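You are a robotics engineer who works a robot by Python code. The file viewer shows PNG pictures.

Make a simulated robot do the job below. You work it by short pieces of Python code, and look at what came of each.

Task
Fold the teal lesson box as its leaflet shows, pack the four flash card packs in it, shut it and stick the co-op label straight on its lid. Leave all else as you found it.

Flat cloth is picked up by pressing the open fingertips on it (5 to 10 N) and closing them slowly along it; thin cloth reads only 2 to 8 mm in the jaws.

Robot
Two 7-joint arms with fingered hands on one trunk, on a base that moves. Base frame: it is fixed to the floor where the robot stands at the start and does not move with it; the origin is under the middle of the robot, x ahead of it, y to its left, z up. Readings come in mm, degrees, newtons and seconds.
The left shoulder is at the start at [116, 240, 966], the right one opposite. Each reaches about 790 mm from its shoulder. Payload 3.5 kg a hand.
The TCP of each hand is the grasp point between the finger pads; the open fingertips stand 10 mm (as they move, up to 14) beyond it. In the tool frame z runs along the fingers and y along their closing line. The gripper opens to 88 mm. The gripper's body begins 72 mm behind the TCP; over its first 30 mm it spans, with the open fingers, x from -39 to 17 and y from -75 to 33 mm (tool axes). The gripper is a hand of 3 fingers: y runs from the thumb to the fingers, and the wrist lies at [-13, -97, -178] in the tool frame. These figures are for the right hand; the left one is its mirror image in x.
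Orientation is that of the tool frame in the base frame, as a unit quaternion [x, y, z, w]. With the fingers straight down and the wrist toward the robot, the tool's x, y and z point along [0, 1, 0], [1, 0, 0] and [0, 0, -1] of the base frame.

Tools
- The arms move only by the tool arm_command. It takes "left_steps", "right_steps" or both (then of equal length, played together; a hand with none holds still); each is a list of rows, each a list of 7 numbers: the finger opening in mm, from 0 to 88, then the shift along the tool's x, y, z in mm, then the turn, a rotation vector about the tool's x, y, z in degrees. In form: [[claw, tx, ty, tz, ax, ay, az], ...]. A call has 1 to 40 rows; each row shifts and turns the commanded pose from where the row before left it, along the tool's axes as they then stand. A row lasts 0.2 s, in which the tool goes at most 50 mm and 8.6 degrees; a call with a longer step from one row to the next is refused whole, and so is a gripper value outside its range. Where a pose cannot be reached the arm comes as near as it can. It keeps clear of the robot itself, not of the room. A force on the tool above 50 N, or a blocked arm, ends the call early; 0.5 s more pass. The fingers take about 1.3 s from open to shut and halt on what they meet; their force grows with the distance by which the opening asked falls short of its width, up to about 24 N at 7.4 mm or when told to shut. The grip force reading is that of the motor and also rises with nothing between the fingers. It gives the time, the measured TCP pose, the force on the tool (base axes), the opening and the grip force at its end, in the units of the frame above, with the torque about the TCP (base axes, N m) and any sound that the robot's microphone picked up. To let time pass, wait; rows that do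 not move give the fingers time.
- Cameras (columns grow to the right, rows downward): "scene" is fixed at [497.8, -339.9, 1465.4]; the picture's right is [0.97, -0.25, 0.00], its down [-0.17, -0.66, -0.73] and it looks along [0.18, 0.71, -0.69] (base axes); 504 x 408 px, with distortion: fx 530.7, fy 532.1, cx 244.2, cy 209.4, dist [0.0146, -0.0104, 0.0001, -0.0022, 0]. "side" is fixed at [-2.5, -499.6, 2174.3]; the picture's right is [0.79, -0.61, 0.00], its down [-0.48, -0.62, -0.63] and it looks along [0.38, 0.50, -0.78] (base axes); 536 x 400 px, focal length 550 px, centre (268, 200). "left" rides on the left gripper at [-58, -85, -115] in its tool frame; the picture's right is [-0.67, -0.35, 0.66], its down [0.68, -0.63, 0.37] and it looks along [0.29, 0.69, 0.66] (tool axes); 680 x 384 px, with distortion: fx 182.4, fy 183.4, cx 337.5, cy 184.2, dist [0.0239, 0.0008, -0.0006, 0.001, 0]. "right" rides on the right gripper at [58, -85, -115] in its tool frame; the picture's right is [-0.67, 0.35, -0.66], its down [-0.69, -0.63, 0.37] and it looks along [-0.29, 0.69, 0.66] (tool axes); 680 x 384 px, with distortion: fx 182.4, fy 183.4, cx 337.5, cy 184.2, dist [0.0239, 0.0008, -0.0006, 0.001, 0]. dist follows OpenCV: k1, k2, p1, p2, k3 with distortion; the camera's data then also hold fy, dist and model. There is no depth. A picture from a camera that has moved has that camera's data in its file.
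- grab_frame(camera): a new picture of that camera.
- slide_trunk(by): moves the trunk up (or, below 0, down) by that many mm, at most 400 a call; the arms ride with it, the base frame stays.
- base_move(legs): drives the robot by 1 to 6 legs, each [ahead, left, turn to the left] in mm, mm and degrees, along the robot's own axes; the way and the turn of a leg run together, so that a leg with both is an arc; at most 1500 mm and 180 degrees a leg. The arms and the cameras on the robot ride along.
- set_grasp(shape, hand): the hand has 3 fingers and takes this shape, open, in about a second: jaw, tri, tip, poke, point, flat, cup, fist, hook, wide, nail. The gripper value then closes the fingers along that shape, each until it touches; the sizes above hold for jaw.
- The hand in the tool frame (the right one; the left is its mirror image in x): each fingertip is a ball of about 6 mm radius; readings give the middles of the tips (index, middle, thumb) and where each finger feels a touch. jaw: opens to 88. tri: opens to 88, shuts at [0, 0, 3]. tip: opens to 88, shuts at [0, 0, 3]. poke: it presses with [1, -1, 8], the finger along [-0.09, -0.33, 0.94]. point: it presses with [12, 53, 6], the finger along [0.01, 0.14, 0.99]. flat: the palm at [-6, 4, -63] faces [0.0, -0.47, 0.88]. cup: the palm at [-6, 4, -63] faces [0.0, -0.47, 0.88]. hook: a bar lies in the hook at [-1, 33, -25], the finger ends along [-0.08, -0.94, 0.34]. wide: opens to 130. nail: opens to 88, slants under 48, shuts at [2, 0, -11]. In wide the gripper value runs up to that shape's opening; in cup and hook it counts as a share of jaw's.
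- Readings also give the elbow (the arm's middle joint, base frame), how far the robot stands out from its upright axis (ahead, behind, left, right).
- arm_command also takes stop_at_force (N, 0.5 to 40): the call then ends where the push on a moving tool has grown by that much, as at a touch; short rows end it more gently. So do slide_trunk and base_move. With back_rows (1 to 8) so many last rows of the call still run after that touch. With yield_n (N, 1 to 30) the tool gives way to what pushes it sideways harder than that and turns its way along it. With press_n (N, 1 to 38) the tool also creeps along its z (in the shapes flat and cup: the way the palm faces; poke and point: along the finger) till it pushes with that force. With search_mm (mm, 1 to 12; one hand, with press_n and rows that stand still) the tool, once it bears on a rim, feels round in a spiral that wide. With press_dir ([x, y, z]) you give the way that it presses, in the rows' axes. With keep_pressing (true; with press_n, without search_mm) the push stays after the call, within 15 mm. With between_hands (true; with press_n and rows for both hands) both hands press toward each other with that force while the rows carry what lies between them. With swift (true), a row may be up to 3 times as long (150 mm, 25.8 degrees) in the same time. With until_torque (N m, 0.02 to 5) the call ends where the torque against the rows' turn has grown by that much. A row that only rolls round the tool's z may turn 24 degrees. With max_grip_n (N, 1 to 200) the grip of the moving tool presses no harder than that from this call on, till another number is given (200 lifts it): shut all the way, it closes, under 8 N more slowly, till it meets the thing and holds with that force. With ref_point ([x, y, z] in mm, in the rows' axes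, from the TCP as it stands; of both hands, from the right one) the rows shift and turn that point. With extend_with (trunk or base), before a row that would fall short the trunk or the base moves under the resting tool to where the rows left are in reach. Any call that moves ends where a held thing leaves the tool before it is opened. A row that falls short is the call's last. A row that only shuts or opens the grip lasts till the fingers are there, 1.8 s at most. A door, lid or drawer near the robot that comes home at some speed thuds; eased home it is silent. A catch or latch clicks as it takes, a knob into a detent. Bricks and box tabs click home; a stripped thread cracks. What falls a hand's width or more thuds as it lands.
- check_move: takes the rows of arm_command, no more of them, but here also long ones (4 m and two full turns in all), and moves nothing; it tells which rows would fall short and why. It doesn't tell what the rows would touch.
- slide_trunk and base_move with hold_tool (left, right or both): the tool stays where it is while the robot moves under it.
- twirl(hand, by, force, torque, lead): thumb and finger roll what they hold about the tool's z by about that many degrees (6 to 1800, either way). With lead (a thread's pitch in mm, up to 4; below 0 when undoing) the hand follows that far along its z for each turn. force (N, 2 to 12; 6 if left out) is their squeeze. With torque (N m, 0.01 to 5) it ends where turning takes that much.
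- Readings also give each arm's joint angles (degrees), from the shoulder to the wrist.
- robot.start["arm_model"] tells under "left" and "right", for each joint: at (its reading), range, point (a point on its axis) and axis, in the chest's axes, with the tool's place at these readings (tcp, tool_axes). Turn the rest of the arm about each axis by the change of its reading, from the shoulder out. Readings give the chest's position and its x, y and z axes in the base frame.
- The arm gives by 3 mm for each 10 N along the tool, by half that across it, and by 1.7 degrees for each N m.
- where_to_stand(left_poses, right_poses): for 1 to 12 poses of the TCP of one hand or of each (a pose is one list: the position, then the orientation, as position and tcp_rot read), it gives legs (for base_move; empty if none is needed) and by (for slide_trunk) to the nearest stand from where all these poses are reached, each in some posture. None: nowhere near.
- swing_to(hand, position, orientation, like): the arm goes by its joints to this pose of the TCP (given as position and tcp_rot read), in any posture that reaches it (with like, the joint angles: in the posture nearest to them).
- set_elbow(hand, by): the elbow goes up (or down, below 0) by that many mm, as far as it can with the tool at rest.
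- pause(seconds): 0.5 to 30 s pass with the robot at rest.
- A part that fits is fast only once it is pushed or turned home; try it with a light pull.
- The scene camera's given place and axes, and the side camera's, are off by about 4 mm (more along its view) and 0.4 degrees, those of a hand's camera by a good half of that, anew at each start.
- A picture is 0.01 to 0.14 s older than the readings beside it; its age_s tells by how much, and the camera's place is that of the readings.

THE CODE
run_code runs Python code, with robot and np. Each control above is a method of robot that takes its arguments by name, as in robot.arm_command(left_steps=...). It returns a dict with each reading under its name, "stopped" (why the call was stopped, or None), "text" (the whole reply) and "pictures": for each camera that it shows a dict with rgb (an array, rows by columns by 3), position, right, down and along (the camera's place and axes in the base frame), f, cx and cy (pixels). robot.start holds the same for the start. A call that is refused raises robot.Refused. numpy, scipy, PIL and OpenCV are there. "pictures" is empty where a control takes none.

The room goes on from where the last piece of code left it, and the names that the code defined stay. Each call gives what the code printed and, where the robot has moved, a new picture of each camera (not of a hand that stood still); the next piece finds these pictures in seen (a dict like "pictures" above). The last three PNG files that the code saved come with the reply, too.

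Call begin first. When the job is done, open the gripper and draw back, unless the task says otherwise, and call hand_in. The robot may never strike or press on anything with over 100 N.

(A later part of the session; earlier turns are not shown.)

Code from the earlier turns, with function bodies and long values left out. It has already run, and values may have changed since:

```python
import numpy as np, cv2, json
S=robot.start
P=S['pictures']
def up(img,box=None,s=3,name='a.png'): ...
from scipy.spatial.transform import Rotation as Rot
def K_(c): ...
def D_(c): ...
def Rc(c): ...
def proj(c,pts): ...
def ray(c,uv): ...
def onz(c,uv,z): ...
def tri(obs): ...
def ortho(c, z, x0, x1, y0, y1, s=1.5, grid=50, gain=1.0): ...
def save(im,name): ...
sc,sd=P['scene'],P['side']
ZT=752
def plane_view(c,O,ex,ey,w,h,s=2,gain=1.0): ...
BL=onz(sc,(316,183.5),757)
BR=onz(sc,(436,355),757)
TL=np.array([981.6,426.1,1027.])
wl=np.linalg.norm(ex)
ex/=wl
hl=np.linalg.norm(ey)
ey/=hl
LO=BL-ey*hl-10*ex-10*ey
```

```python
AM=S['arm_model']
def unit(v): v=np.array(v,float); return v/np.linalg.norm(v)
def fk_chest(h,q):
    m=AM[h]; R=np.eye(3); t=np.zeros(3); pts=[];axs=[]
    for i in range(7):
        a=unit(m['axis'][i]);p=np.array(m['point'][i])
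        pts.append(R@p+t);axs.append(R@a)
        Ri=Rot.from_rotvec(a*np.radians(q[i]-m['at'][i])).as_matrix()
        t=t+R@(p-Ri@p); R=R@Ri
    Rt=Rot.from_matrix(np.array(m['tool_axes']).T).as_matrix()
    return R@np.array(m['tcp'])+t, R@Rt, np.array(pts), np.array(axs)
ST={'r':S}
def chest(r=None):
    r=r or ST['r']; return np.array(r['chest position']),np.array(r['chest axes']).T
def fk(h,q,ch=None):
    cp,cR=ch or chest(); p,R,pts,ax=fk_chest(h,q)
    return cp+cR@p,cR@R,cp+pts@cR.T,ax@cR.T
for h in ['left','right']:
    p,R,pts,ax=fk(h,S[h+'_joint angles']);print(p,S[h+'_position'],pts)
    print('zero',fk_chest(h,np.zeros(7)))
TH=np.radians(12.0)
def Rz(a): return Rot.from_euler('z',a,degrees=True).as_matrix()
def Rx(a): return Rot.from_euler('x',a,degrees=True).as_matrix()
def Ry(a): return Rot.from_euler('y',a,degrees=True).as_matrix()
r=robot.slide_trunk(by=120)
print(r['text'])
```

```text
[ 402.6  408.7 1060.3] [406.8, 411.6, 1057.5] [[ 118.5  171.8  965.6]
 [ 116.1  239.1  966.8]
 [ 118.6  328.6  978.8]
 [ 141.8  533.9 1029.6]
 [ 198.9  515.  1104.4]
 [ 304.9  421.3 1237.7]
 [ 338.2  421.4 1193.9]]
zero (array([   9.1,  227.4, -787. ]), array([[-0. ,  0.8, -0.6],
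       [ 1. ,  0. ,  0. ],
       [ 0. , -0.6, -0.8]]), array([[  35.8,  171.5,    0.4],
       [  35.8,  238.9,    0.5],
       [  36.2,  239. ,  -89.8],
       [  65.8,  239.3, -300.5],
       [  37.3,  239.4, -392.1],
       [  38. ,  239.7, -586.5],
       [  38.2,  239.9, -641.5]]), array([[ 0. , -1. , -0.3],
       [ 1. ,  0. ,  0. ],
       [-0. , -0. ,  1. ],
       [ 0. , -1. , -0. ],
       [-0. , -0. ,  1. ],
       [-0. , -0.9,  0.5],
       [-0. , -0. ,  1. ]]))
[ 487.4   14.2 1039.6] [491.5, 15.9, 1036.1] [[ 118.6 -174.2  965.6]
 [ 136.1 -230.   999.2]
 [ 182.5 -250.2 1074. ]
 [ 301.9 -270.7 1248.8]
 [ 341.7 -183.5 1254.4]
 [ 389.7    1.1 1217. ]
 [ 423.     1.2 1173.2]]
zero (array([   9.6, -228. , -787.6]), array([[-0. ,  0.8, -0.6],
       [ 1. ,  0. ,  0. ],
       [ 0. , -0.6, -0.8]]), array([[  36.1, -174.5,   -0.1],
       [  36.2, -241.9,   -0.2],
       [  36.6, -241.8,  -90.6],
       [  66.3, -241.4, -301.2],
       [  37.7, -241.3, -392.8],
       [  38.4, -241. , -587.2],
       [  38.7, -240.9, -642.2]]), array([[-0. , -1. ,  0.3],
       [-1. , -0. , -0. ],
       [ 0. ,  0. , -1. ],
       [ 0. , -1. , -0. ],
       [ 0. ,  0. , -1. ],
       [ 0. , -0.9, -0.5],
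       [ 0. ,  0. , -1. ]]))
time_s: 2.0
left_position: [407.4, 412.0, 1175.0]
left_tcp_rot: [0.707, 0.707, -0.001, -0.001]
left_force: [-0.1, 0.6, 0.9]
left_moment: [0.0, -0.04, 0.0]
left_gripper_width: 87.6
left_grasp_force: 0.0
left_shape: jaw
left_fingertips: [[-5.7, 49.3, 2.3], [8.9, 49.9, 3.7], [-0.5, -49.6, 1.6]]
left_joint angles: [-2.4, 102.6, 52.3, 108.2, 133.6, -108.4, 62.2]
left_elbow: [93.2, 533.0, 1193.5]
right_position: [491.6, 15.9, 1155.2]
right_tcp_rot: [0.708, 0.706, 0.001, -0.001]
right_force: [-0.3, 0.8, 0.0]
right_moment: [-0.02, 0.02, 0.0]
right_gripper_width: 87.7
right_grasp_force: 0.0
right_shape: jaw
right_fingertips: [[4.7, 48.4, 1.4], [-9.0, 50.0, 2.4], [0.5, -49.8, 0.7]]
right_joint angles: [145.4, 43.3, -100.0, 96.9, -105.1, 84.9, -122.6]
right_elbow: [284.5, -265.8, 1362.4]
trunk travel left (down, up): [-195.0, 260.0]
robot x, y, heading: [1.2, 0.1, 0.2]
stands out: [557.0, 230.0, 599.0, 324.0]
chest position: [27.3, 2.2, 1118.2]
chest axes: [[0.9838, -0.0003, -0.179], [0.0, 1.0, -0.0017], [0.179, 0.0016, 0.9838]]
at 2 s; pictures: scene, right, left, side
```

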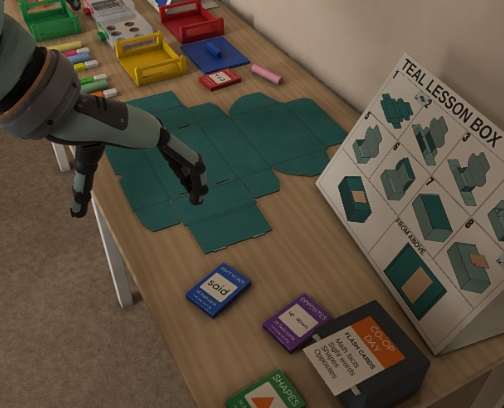

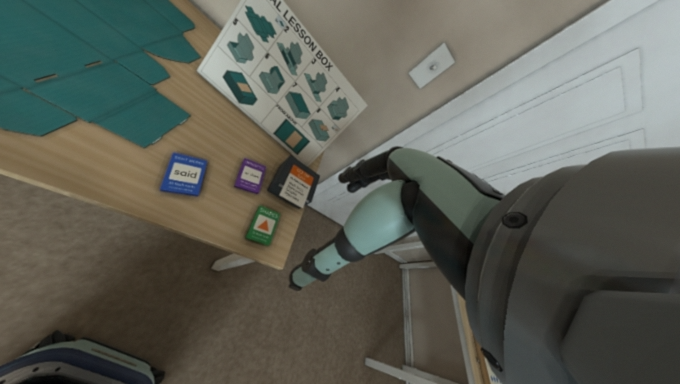

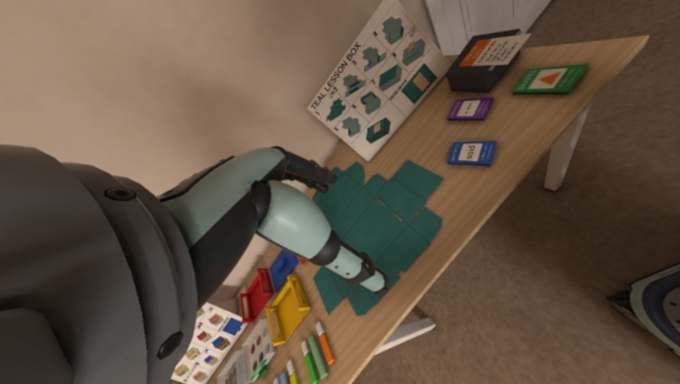

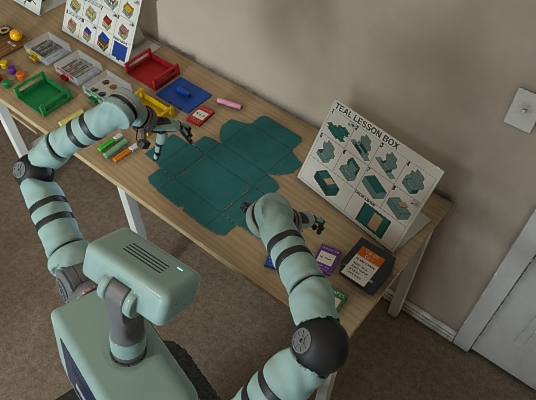

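```python
ST['r']=r
r=robot.base_move(legs=[[0,0,11.8],[0,450,0],[170,0,0]])
ST['r']=r
print(r['text'])
```

```text
time_s: 7.2
left_position: [387.7, 961.5, 1175.5]
left_tcp_rot: [0.629, 0.777, 0.0, 0.001]
left_force: [-0.2, 0.3, 0.5]
left_moment: [-0.02, 0.01, 0.0]
left_gripper_width: 87.6
left_grasp_force: 0.0
left_shape: jaw
left_fingertips: [[-5.7, 49.3, 2.3], [8.9, 49.9, 3.7], [-0.5, -49.6, 1.6]]
left_joint angles: [-2.3, 102.4, 52.7, 108.3, 133.7, -108.8, 62.4]
left_elbow: [59.2, 1013.1, 1193.4]
right_position: [551.4, 592.3, 1157.0]
right_tcp_rot: [0.63, 0.777, 0.001, 0.0]
right_force: [-0.5, -0.5, -0.3]
right_moment: [-0.01, 0.02, -0.03]
right_gripper_width: 87.7
right_grasp_force: 0.1
right_shape: jaw
right_fingertips: [[4.7, 48.4, 1.4], [-9.0, 50.0, 2.4], [0.5, -49.8, 0.7]]
right_joint angles: [145.7, 43.4, -99.9, 97.0, -105.1, 85.0, -122.6]
right_elbow: [408.1, 272.8, 1363.1]
trunk travel left (down, up): [-196.0, 259.0]
robot x, y, heading: [73.3, 475.5, 11.9]
stands out: [555.0, 258.0, 600.0, 324.0]
chest position: [101.0, 481.2, 1118.6]
chest axes: [[0.9627, 0.2027, -0.1793], [-0.2063, 0.9785, -0.0017], [0.1751, 0.0386, 0.9838]]
at 7 s; pictures: scene, right, left, side
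```

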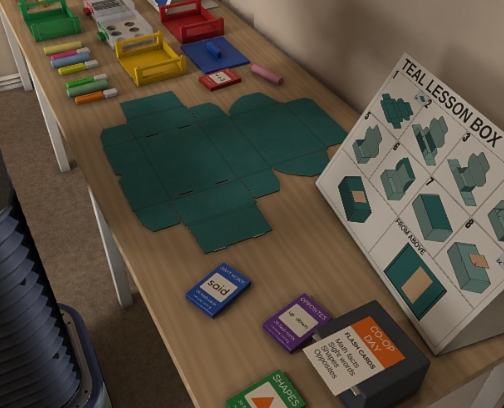

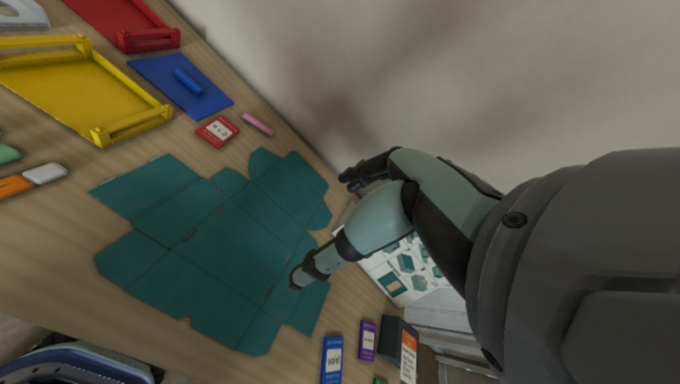

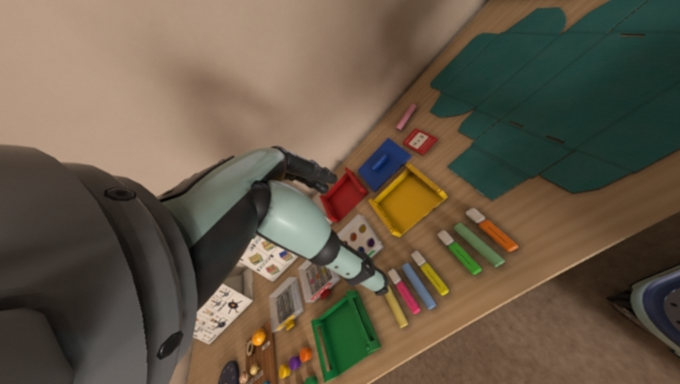

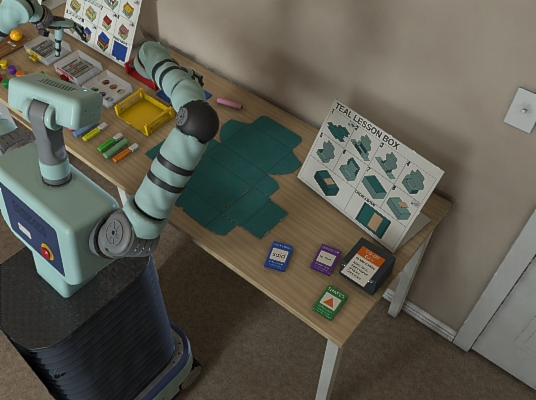

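```python
RW=Rz(12.0)  # work frame -> base
def toW(p): return np.array(p,float)@RW
def toB(p): return np.array(p,float)@RW.T
def camW(c):
    d=dict(c)
    for k in ['position','right','down','along']: d[k]=toW(c[k])
    return d
def cams(pics=None):
    pics=pics or seen
    return {k:camW(v) for k,v in pics.items()}
C0=cams(); 
ZT=757
save(ortho(C0['scene'],ZT,500,1130,140,780,1.9,gain=1.7),'a.png')
save(ortho(C0['right'],ZT,500,1130,140,780,1.9,gain=1.7),'b.png')
save(ortho(C0['left'],ZT,500,1130,140,780,1.9,gain=1.7),'c.png')
```

```text
at 7 s; pictures: a.png, b.png, c.png
```

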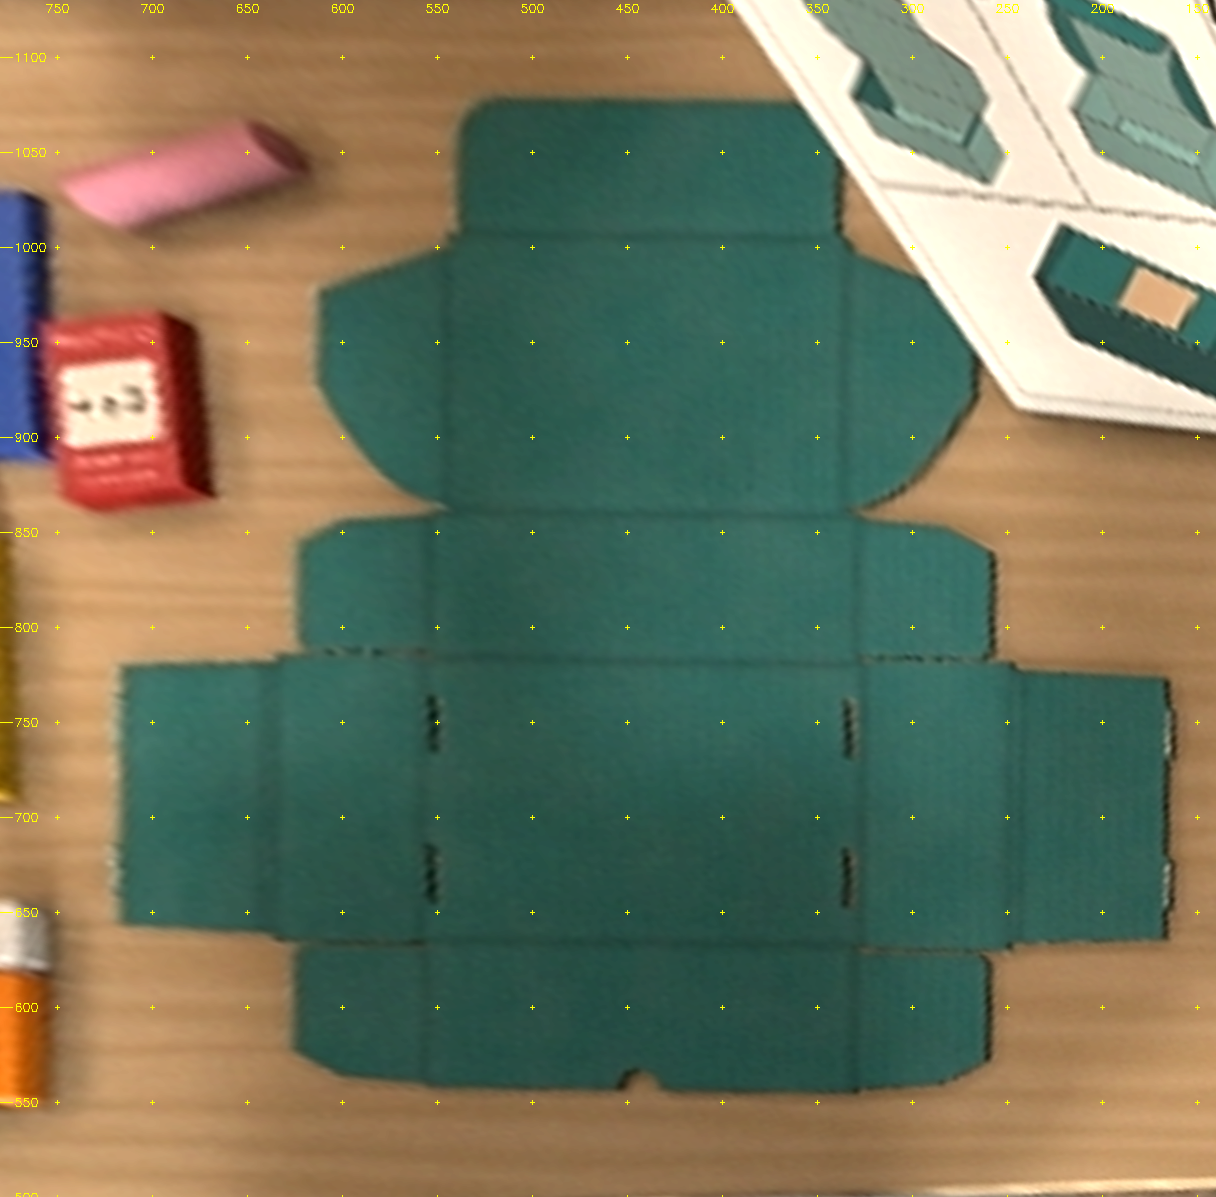

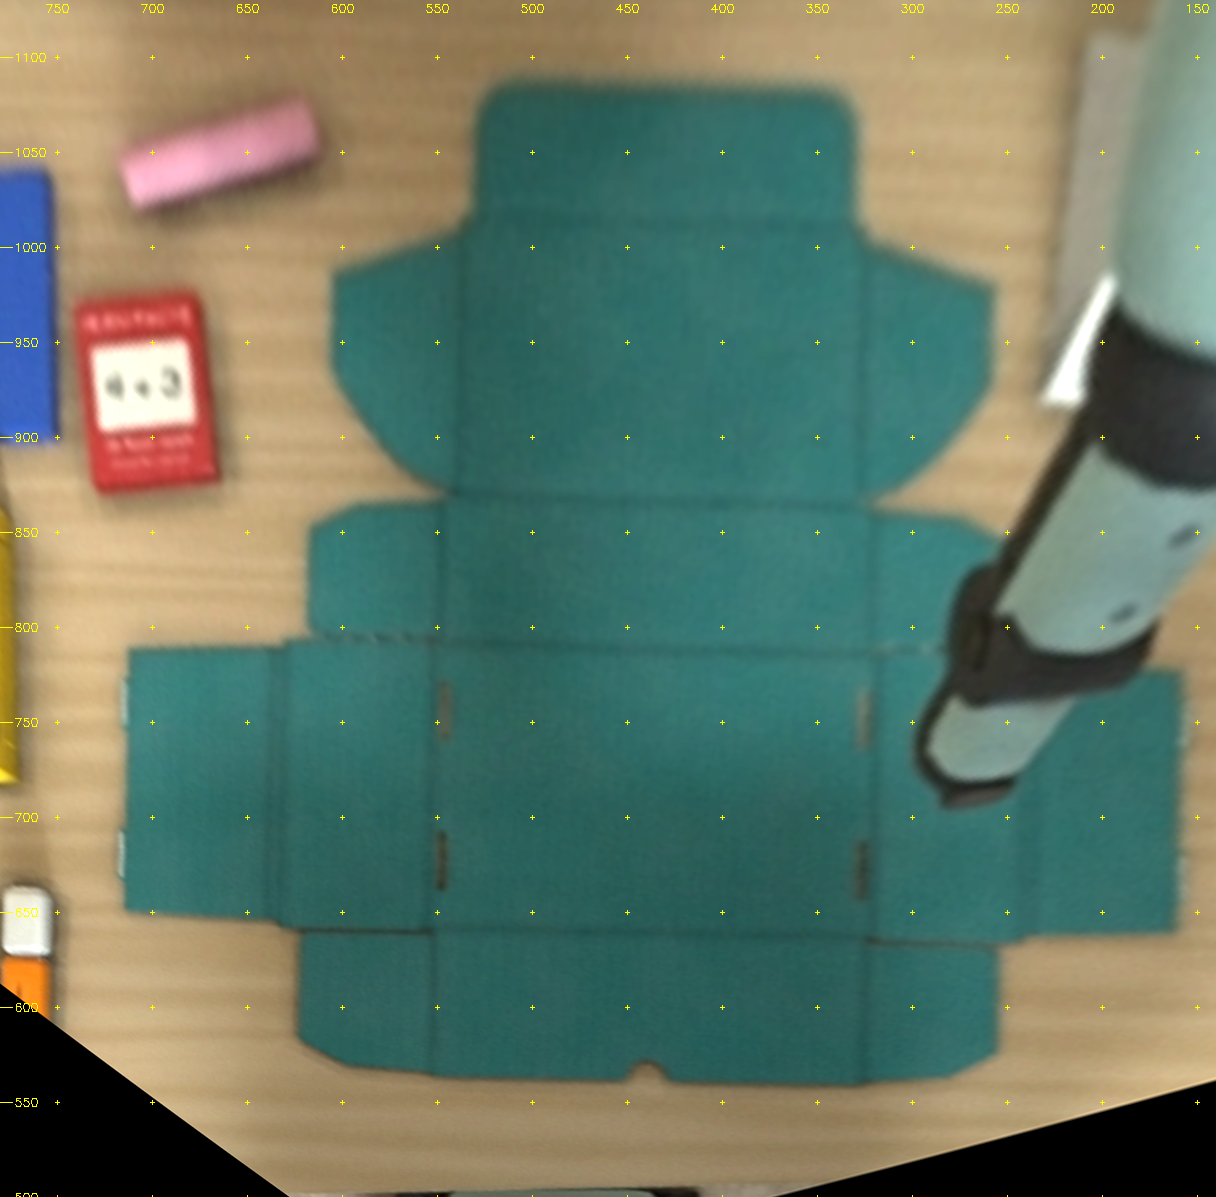

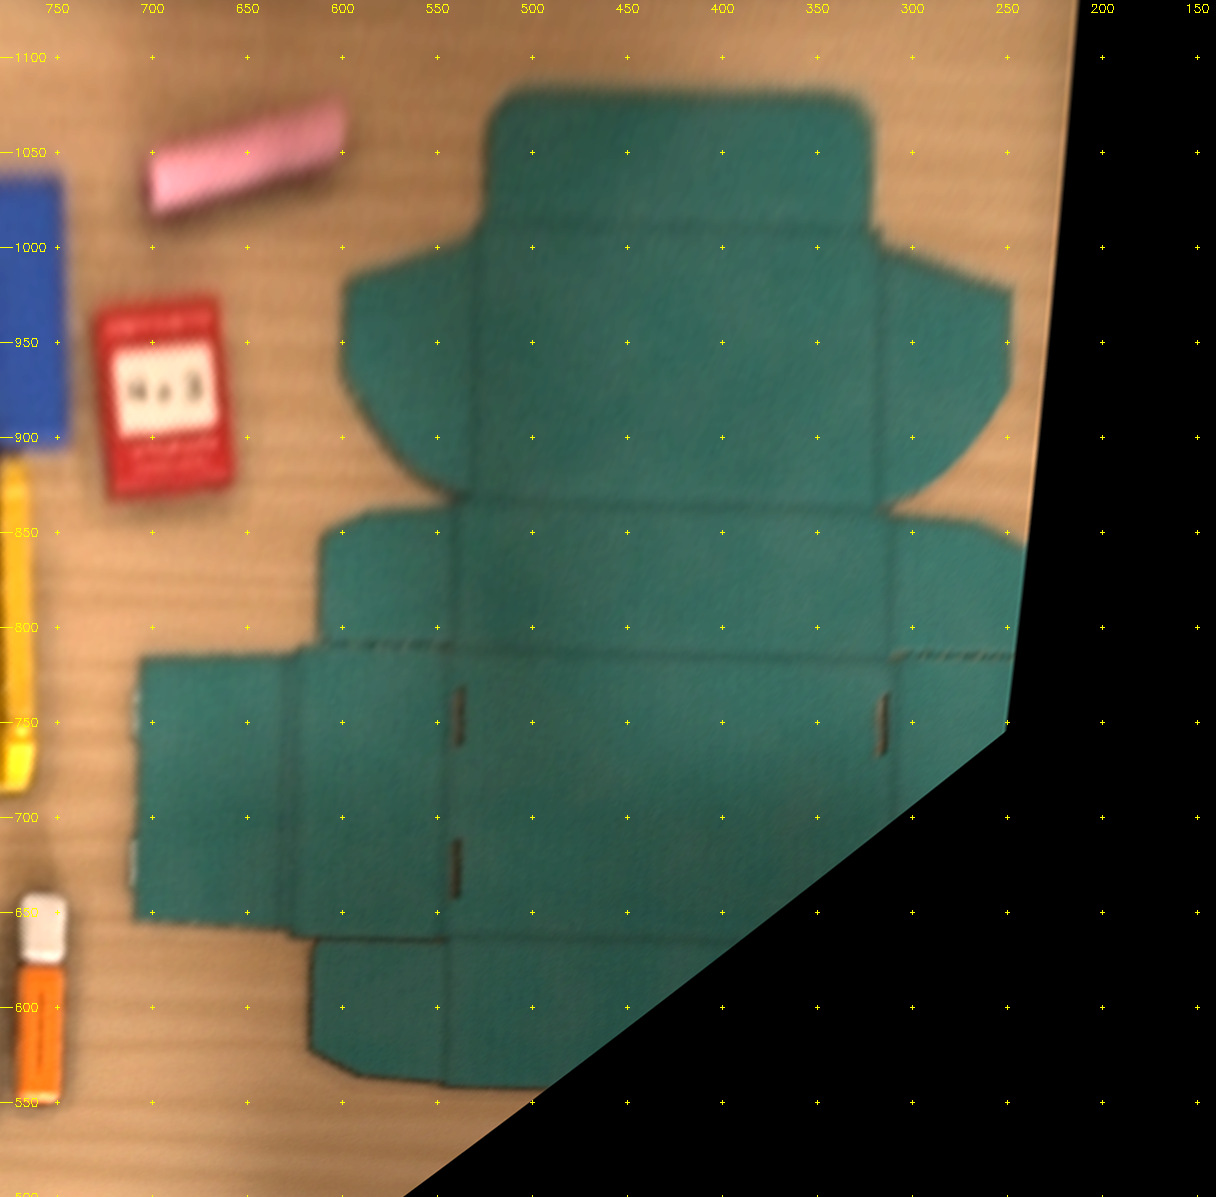

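```python
from scipy.optimize import least_squares
R0=np.array([[0,1,0],[1,0,0],[0,0,-1.]]).T
def ori(yaw=0,pitch=0,roll=0):
    # yaw about world z; pitch>0 tilts the fingers toward tool +y; roll about tool y
    return Rz(yaw)@R0@Rx(-pitch)@Ry(roll)
def pose(h,r=None):
    r=r or ST['r']
    return toW(r[h+'_position']), RW.T@Rot.from_quat(r[h+'_tcp_rot']).as_matrix()
def chestW(r=None):
    p,R=chest(r); return toW(p),RW.T@R
def fkW(h,q,ch=None): return fk(h,q,ch or chestW())
def ik(h,p,R,q0,ch=None,w=0.02):
    lo,hi=np.array(AM[h]['range']).T
    ch=ch or chestW()
    def f(q):
        pp,RR,_,_=fk(h,q,ch)
        return np.concatenate([pp-p,Rot.from_matrix(RR@R.T).as_rotvec()*300,w*(q-q0)])
    s=least_squares(f,np.clip(q0,lo+3.1,hi-3.1),bounds=(lo+3,hi-3),max_nfev=60)
    return s.x,np.linalg.norm(s.fun[:6])
def ik_all(h,p,R,n=16,ch=None,seed=0):
    rng=np.random.default_rng(seed);lo,hi=np.array(AM[h]['range']).T;out=[]
    mid=(lo+hi)/2
    for i in range(n):
        q,e=ik(h,np.array(p,float),R,rng.uniform(lo*.7,hi*.7),ch,w=0.001)
        if e<2:
            q,e=ik(h,np.array(p,float),R,q,ch)
            out.append((np.min(np.minimum(q-lo,hi-q)),q,fk(h,q,ch or chestW())[2][3]))
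    out.sort(key=lambda a:-a[0]); return out
print(chestW())
import time
t=time.time()
for h,p,R in [('right',(710,380,800),ori(0)),('right',(710,380,800),ori(60)),('right',(710,380,800),ori(90)),('left',(710,500,800),ori(-60))]:
    print(h,p)
    for o in ik_all(h,p,R,10)[:6]: print('  ',round(o[0]),o[1],o[2])
print(time.time()-t)
```

```text
(array([ 198.8,  449.7, 1118.6]), array([[ 1. ,  0. ,  0.2],
       [-0. ,  1. ,  0. ],
       [-0.2, -0. ,  1. ]]))
right (710, 380, 800)
   43 [ 70.6  39.6 -71.8 101.5  59.3 -91.4 108.9] [ 515.7   99.9 1017.2]
   31 [ 105.2   37.2 -116.1  101.3   62.4  -62.5  129.5] [ 552.4  158.8 1166. ]
   25 [  36.5    2.4  -19.3   99.9   28.6 -109.2   63.8] [396.2 227.1 851.9]
   15 [  33.8   -7.7  -10.9   99.7   18.7 -106.3   51.6] [375.  272.5 847.8]
   5 [  92.7   41.2  -99.9  101.6 -158.9   74.   -99.6] [ 545.4  123.6 1114.2]
   4 [  91.4   41.4  -98.3  101.6 -159.7   75.1 -101. ] [ 544.3  121.1 1109.1]
right (710, 380, 800)
   52 [ 48.2  29.3 -32.   91.3  79.7 -83.4   7.6] [456.2 110.  918.8]
   36 [  41.9   13.4  -13.6   90.8   72.8 -101.1    2.6] [430.1 173.8 876. ]
   18 [  57.7   40.5  -50.2   91.8 -132.2   66.6  153.9] [481.3  75.2 974.4]
   13 [ 112.3   38.6 -133.6   91.7   22.6    3.6   87.4] [ 546.3  155.8 1198.5]
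   13 [  46.9   27.1  -29.1   91.2 -151.4   86.2  136.8] [452.  118.2 910.6]
   10 [ 113.9   36.9 -136.6   91.6 -124.3   -5.5 -118.9] [ 546.7  165.4 1204.3]
right (710, 380, 800)
   60 [  66.7   39.5  -57.7   77.1 -104.1   71.7  108.7] [ 508.2   94.  1005.9]
   51 [  62.5   36.4  -49.5   76.9 -112.9   78.4  106.6] [500.5 100.9 984.4]
   41 [  58.5   32.2  -40.7   76.7 -122.8   86.1  103.3] [491.9 112.7 961.7]
   35 [  49.6   12.    -9.7   76.1   92.6 -115.7  -21.9] [462.  189.3 901.5]
   27 [ 102.4   40.3 -119.8   77.2  -25.    36.8   86.3] [ 548.8  137.8 1154.6]
   21 [  49.4   -1.7    8.6   76.1   82.7 -131.7  -22.7] [450.1 250.1 893. ]
left (710, 500, 800)
   42 [ 44.7  18.5 -21.9  90.2  74.2 -93.8   6.1] [444.  740.7 890.1]
   33 [  42.3   10.3  -13.    90.1   70.1 -101.9    2.9] [430.8 705.7 874.1]
   17 [  58.6   38.5  -50.8   91.  -134.    67.   155.5] [487.  809.6 972.3]
   14 [ 112.6   36.5 -133.1   90.9   18.4    2.6   94. ] [ 549.2  728.4 1197.6]
   12 [  48.2   26.   -30.9   90.4 -152.    85.3  139.1] [457.9 769.7 912.3]
   11 [ 114.3   34.8 -136.1   90.8 -120.7   -4.6 -121.1] [ 549.3  718.4 1203.6]
17.44176483154297
at 7 s; pictures: none, as the robot has not moved
```

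```python
_A={h:dict(ax=np.array([unit(a) for a in AM[h]['axis']]),pt=np.array(AM[h]['point']),at=np.array(AM[h]['at']),Rt=Rot.from_matrix(np.array(AM[h]['tool_axes']).T).as_matrix(),tcp=np.array(AM[h]['tcp']),lo=np.array(AM[h]['range'])[:,0],hi=np.array(AM[h]['range'])[:,1]) for h in AM}
def skew(a): return np.array([[0,-a[2],a[1]],[a[2],0,-a[0]],[-a[1],a[0],0]])
for h in _A:
    _A[h]['K']=[skew(a) for a in _A[h]['ax']];_A[h]['K2']=[k@k for k in _A[h]['K']]
def fk_chest(h,q):
    m=_A[h];R=np.eye(3);t=np.zeros(3);pts=np.zeros((7,3));axs=np.zeros((7,3));d=np.radians(np.array(q)-m['at']);I=np.eye(3)
    for i in range(7):
        p=m['pt'][i];pts[i]=R@p+t;axs[i]=R@m['ax'][i]
        Ri=I+np.sin(d[i])*m['K'][i]+(1-np.cos(d[i]))*m['K2'][i]
        t=t+R@(p-Ri@p);R=R@Ri
    return R@m['tcp']+t,R@m['Rt'],pts,axs
def rv(R): return cv2.Rodrigues(R)[0].ravel()
def ik(h,p,R,q0,ch=None,it=60,center=0.0):
    m=_A[h];ch=ch or chestW();q=np.array(q0,float);mid=(m['lo']+m['hi'])/2;half=(m['hi']-m['lo'])/2
    for k in range(it):
        pp,RR,pts,ax=fk(h,q,ch)
        e=np.concatenate([p-pp,rv(R@RR.T)*300]);en=np.linalg.norm(e)
        if en<0.05 and (center==0 or k>25): break
        J=np.vstack([np.cross(ax,pp-pts).T,ax.T*300])*np.pi/180
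        W=np.ones(7)
        for _ in range(2):
            Jw=J*W; Ji=Jw.T@np.linalg.inv(Jw@Jw.T+np.eye(6)*(0.02+0.002*en))
            dq=W*(Ji@e)
            if center and k<22:
                g=-((q-mid)/half)**5*center*10; dq+=W*(g-Ji@Jw@g)
            dq*=min(1,20/max(1e-9,np.abs(dq).max()))
            bad=((q+dq>m['hi']-2)|(q+dq<m['lo']+2))
            if not bad.any(): break
            W[bad]=0
        q=np.clip(q+dq,m['lo']+2,m['hi']-2)
    return q,en
def margin(h,q): return float(np.min(np.minimum(q-_A[h]['lo'],_A[h]['hi']-q)))
def ik_all(h,p,R,n=20,ch=None,seed=0):
    rng=np.random.default_rng(seed);m=_A[h];out=[];ch=ch or chestW()
    for i in range(n):
        q,e=ik(h,np.array(p,float),R,rng.uniform(m['lo']*.7,m['hi']*.7),ch,center=1)
        if e<1 and not any(np.abs(q-o[1]).max()<15 for o in out): out.append((margin(h,q),q,fk(h,q,ch)[2][3]))
    out.sort(key=lambda a:-a[0]); return out
GRIP={'left':88,'right':88}
LAST={}
def note(r):
    d=dict(ST['r']);d.update(r);ST['r']=d
    for k,v in (r.get('pictures') or {}).items(): LAST[k]=camW(v)
    return r
def euler_of(R):
    M=R0.T@R
    a=Rot.from_matrix(M).as_euler('ZXY',degrees=True)
    return np.array([-a[0],-a[1],a[2]])
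def show(r=None,hands=('left','right'),j=True):
    r=r or ST['r']
    if r.get('stopped'): print('STOPPED:',r['stopped'])
    for h in hands:
        if h+'_position' not in r: continue
        p,R=pose(h,r)
        print(h[0].upper(),p,'ypr',euler_of(R),'F',toW(r[h+'_force']),'w',r[h+'_gripper_width'],'g',r[h+'_grasp_force'],('q '+str(np.round(r[h+'_joint angles']).astype(int))) if j else '')
    known=('time_s','left_','right_','trunk travel','robot x','stands out','chest ')
    for l in r['text'].split('\n'):
        if l.strip() and (not l.startswith(known) or 'touch' in l or 'feel' in l): print('  |',l)
def path_rows(h,wps,step=25,astep=6,start=None,grip=None):
    # wps: list of (p,R) or (p,R,grip); returns rows
    p,R=start or pose(h);g=GRIP[h] if grip is None else grip;rows=[]
    for w in wps:
        p1=np.array(w[0],float) if w[0] is not None else p;R1=w[1] if w[1] is not None else R
        if len(w)>2 and w[2] is not None: g=w[2]
        v=rv(R.T@R1);n=max(1,int(np.ceil(max(np.linalg.norm(p1-p)/step,np.degrees(np.linalg.norm(v))/astep)-1e-6)))
        dR=cv2.Rodrigues(v/n)[0];d=(p1-p)/n
        for i in range(n):
            rows.append([float(g)]+list(R.T@d)+list(np.degrees(v/n)));R=R@dR
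        p,R=p1,R1
    return [[float(x) for x in r] for r in rows],g
def go(h,wps,step=25,astep=6,grip=None,hold=0,quiet=False,start=None,**kw):
    rows,g=path_rows(h,wps,step,astep,grip=grip,start=start);rows+=[[float(g),0,0,0,0,0,0]]*hold
    GRIP[h]=g
    for i in range(0,len(rows),40):
        r=note(robot.arm_command(**{h+'_steps':rows[i:i+40]},**kw))
        if r['stopped']: break
    if not quiet or r['stopped']: show(r,(h,))
    return r
def chk(h,wps):
    rows,g=path_rows(h,wps,50,8.5)
    if len(rows)>40: rows,g=path_rows(h,wps,500,90)
    r=robot.check_move(**{h+'_steps':rows});print(r['text'])
def swing(h,p,R,like=None):
    kw={} if like is None else {'like':[float(x) for x in like]}
    r=note(robot.swing_to(hand=h,position=[float(x) for x in toB(p)],orientation=[float(x) for x in Rot.from_matrix(RW@R).as_quat()],**kw));show(r,(h,));return r
def shape(h,s):
    r=note(robot.set_grasp(shape=s,hand=h));GRIP[h]=88;print(r[h+'_fingertips'],r[h+'_gripper_width']);return r
t=time.time()
for h,p,R in [('right',(690,280,1000),ori(50)),('left',(690,620,1000),ori(-50))]:
    print(h,p)
    for o in ik_all(h,p,R,14)[:6]: print('  ',round(o[0]),o[1],o[2])
print(time.time()-t); show()
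```

```text
right (690, 280, 1000)
   35 [  58.4   50.9  -18.8  108.5  108.1 -106.6   36. ] [ 470.2   25.2 1020.1]
   35 [ 70.3  67.5 -41.7 109.2 109.7 -80.7  28.5] [ 456.5  -12.9 1103.6]
   16 [  62.5   58.9  -28.   108.8 -128.4   94.6  155.7] [ 464.1    3.6 1055.9]
   2 [ 133.5  -20.8  127.7  109.6  -27.7 -116.3  -70.3] [ 463.8  424.4 1209.6]
   2 [-54.  144.8  63.6 100.  134.8 -39.5  -1.7] [ 419.4   29.5 1260.3]
   2 [-53.6 144.9  63.1 100.  -65.1  39.3 157.8] [ 419.3   30.1 1261.3]
left (690, 620, 1000)
   35 [  58.    51.6  -18.3  108.6  108.5 -106.5   35.5] [ 468.7  873.6 1020.4]
   35 [ 69.2  67.7 -40.3 109.3 110.  -81.5  28.3] [ 455.1  910.6 1100.6]
   17 [  62.    59.7  -27.6  108.9 -127.8   94.3  155.4] [ 462.3  895.3 1056.7]
   3 [ 133.1  -20.2  127.3  109.7  -27.7 -116.8  -70.5] [ 466.3  473.8 1209.7]
   3 [-53.6 144.3  62.8 100.1 135.5 -39.4  -2.6] [ 418.1  868.3 1261. ]
   2 [-51.7 144.8  60.3 100.2 -62.3  38.3 156. ] [ 417.6  865.2 1265.7]
0.8477191925048828
L [ 579.1  859.9 1175.5] ypr [ 0.   0.1 -0.1] F [-0.1  0.3  0.5] w 87.6 g 0.0 q [  -2  102   53  108  134 -109   62]
R [ 662.5  464.7 1157. ] ypr [-0.1  0.1  0.1] F [-0.6 -0.4 -0.3] w 87.7 g 0.1 q [ 146   43 -100   97 -105   85 -123]
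at 7 s; pictures: none, as the robot has not moved
```

```python
for h,p,R in [('right',(660,300,1100),ori(45)),('left',(660,620,1100),ori(-45))]:
    q,e=ik(h,np.array(p,float),R,[58,50,-19,108,108,-106,36]);print(q,e)
    try: swing(h,p,R,q)
    except robot.Refused as ex: print('refused',ex)
```

```text
[  74.9   57.4  -23.1  111.5  120.6 -113.1   55.6] 0.0021335933342827456
R [ 660.2  299.7 1100. ] ypr [45.2  0.1 -0.2] F [0.9 0.6 0.2] w 87.8 g 0.0 q [  77   61  -26  112  120 -108   54]
[  71.7   60.1  -20.1  111.1  122.3 -113.1   52.1] 0.0011111726293661292
L [ 660.9  621.  1097.8] ypr [-44.9  -0.5   0.1] F [-1.   0.6  0.2] w 87.6 g 0.1 q [  74   63  -23  112  123 -110   52]
at 14 s; pictures: scene, right, left, side
```

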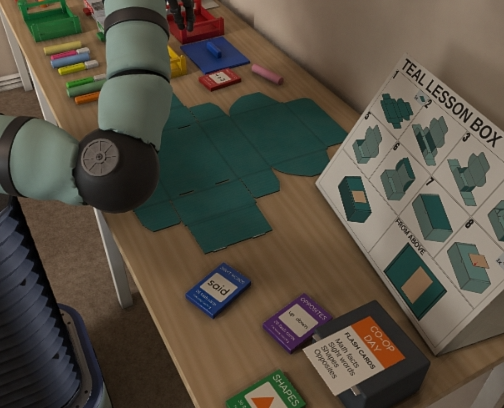

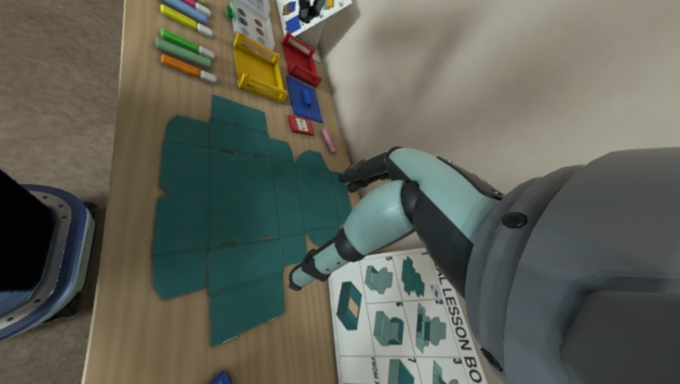

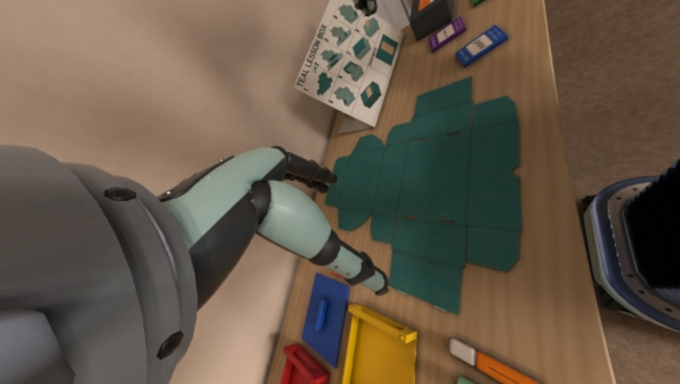

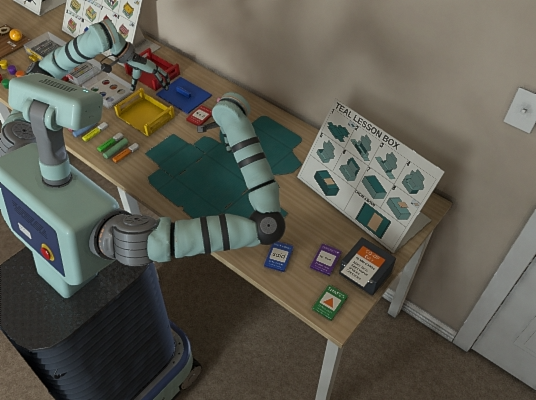

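```python
shape('right','nail')
for g in [88,60,48,40,30,20,10,0]:
    r=note(robot.arm_command(right_steps=[[g,0,0,0,0,0,0]]*2));GRIP['right']=g
    print(g,r['right_gripper_width'],r['right_fingertips'],r['right_grasp_force'])
    if g in(48,30,0): up(r['pictures']['right']['rgb'],(250,110,470,320),4,f'n{g}.png')
print(r['text'])
```

```text
[[0.1, 48.6, 1.5], [-7.4, -3.2, -38.6], [0.5, -49.8, 0.7]] 86.0
88 86.0 [[0.1, 48.6, 1.5], [-8.5, -3.2, -39.1], [0.5, -49.8, 0.7]] 0.1
60 59.8 [[0.0, 34.8, -4.2], [-8.5, -3.2, -39.1], [-0.5, -36.7, -4.2]] 0.0
48 48.1 [[-0.3, 30.2, -10.7], [-7.0, -3.3, -39.0], [0.6, -30.2, -10.8]] 0.0
Traceback (most recent call last):
  File "code12", line 6, in <module>
    if g in(48,30,0): up(r['pictures']['right']['rgb'],(250,110,470,320),4,f'n{g}.png')
                         ~~~~~~~~~~~~~^^^^^^^^^
KeyError: 'right'
at 18 s; pictures: scene, right, side
```

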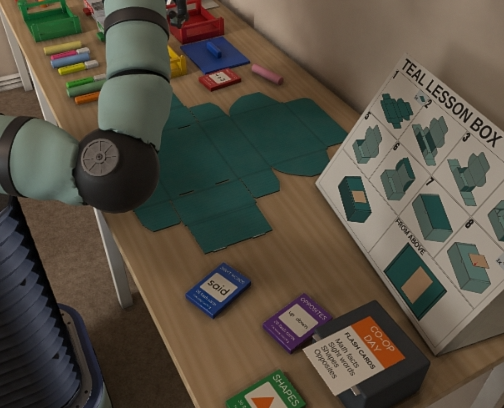

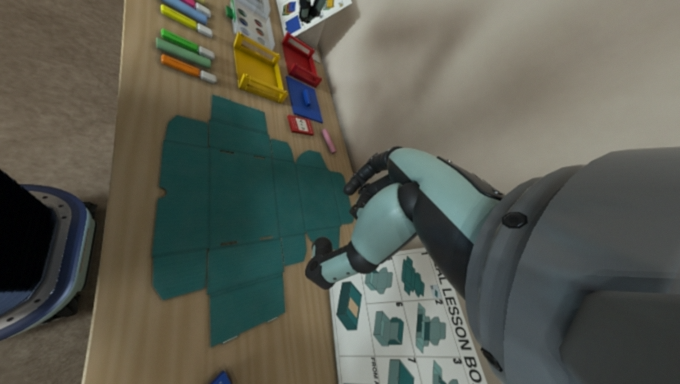

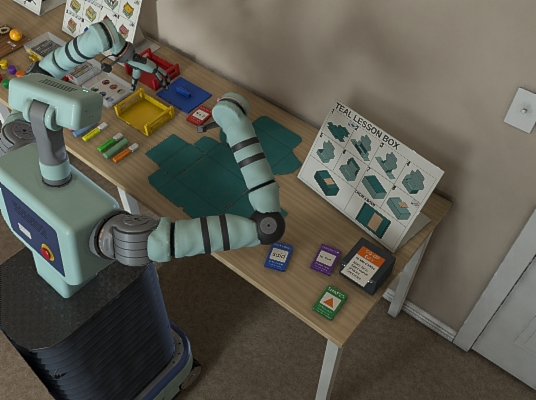

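```python
def grab(n):
    r=robot.grab_frame(camera=n);c=camW(r['pictures'][n]);LAST[n]=c;return c
for g in [40,30,20,10,0]:
    r=note(robot.arm_command(right_steps=[[g,0,0,0,0,0,0]]*2));GRIP['right']=g
    print(g,r['right_gripper_width'],r['right_fingertips'],r['right_grasp_force'])
print(r['text'])
go('right',[((680,430,1000),ori(0),44)])
go('left',[((760,600,930),ori(-80))])
c=grab('left');up(c['rgb'],None,2,'a.png')
c=grab('right');up(c['rgb'],(250,110,470,320),4,'b.png')
```

```text
40 39.9 [[0.7, 26.3, -10.8], [-8.6, -2.1, -39.9], [-0.6, -25.8, -10.7]] 0.1
30 30.7 [[1.2, 21.1, -10.5], [-8.6, -2.1, -39.9], [1.4, -20.8, -12.3]] 0.0
20 19.8 [[2.8, 16.1, -11.1], [-8.6, -2.1, -39.9], [2.0, -16.3, -11.1]] 0.0
10 9.1 [[1.6, 11.4, -10.6], [-7.1, -2.7, -39.1], [2.6, -11.9, -11.7]] 0.0
0 0.0 [[3.5, 3.5, -10.4], [-6.5, -3.2, -41.1], [1.6, -5.0, -11.1]] 23.6
time_s: 24.1
left_position: [517.2, 744.5, 1098.4]
left_tcp_rot: [0.878, 0.479, -0.001, -0.002]
left_force: [0.2, -0.1, -0.4]
left_mean force: [-0.08, -0.16, 0.2]
left_moment: [-0.02, 0.01, 0.02]
left_gripper_width: 87.6
left_grasp_force: 0.0
left_shape: jaw
left_fingertips: [[-5.7, 49.3, 2.3], [8.9, 49.9, 3.7], [-0.5, -49.6, 1.6]]
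left_joint angles: [73.6, 63.1, -22.9, 111.9, 122.7, -109.7, 51.5]
left_elbow: [278.7, 972.8, 1113.3]
right_position: [583.4, 429.9, 1100.3]
right_tcp_rot: [0.282, 0.959, 0.0, 0.001]
right_force: [0.8, 0.5, 0.3]
right_mean force: [0.17, -0.23, 0.12]
right_moment: [-0.01, 0.01, -0.02]
right_gripper_width: 0.0
right_grasp_force: 23.6
right_shape: nail
right_fingertips: [[3.5, 3.5, -10.4], [-6.5, -3.2, -41.1], [1.6, -5.0, -11.1]]
right_joint angles: [76.8, 60.7, -26.1, 112.2, 120.8, -108.8, 54.0]
right_elbow: [472.1, 115.8, 1116.0]
right joints allow a turn about the tool's z of: [130.0, -60.0]
trunk travel left (down, up): [-196.0, 259.0]
robot x, y, heading: [73.1, 475.5, 11.9]
stands out: [547.0, 258.0, 523.0, 509.0]
chest position: [100.6, 479.2, 1117.9]
chest axes: [[0.9626, 0.203, -0.1796], [-0.2064, 0.9785, -0.0001], [0.1757, 0.0372, 0.9837]]
R [ 680.9  430.7 1000.3] ypr [-0.2 -0.1  0.1] F [ 0.4  0.1 -0.8] w 44.1 g 0.0 q [  92   39  -61  110   97 -121  125]
  | right joints allow a turn about the tool's z of: [80.0, -140.0]
L [758.5 598.7 933. ] ypr [-80.1   0.2   0.3] F [ 0.9 -0.7 -0.1] w 87.6 g 0.0 q [  64   38  -21   77  116 -110   -9]
  | left joints allow a turn about the tool's z of: [60.0, -130.0]
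at 29 s; pictures: scene, right, left, side, a.png, b.png
```

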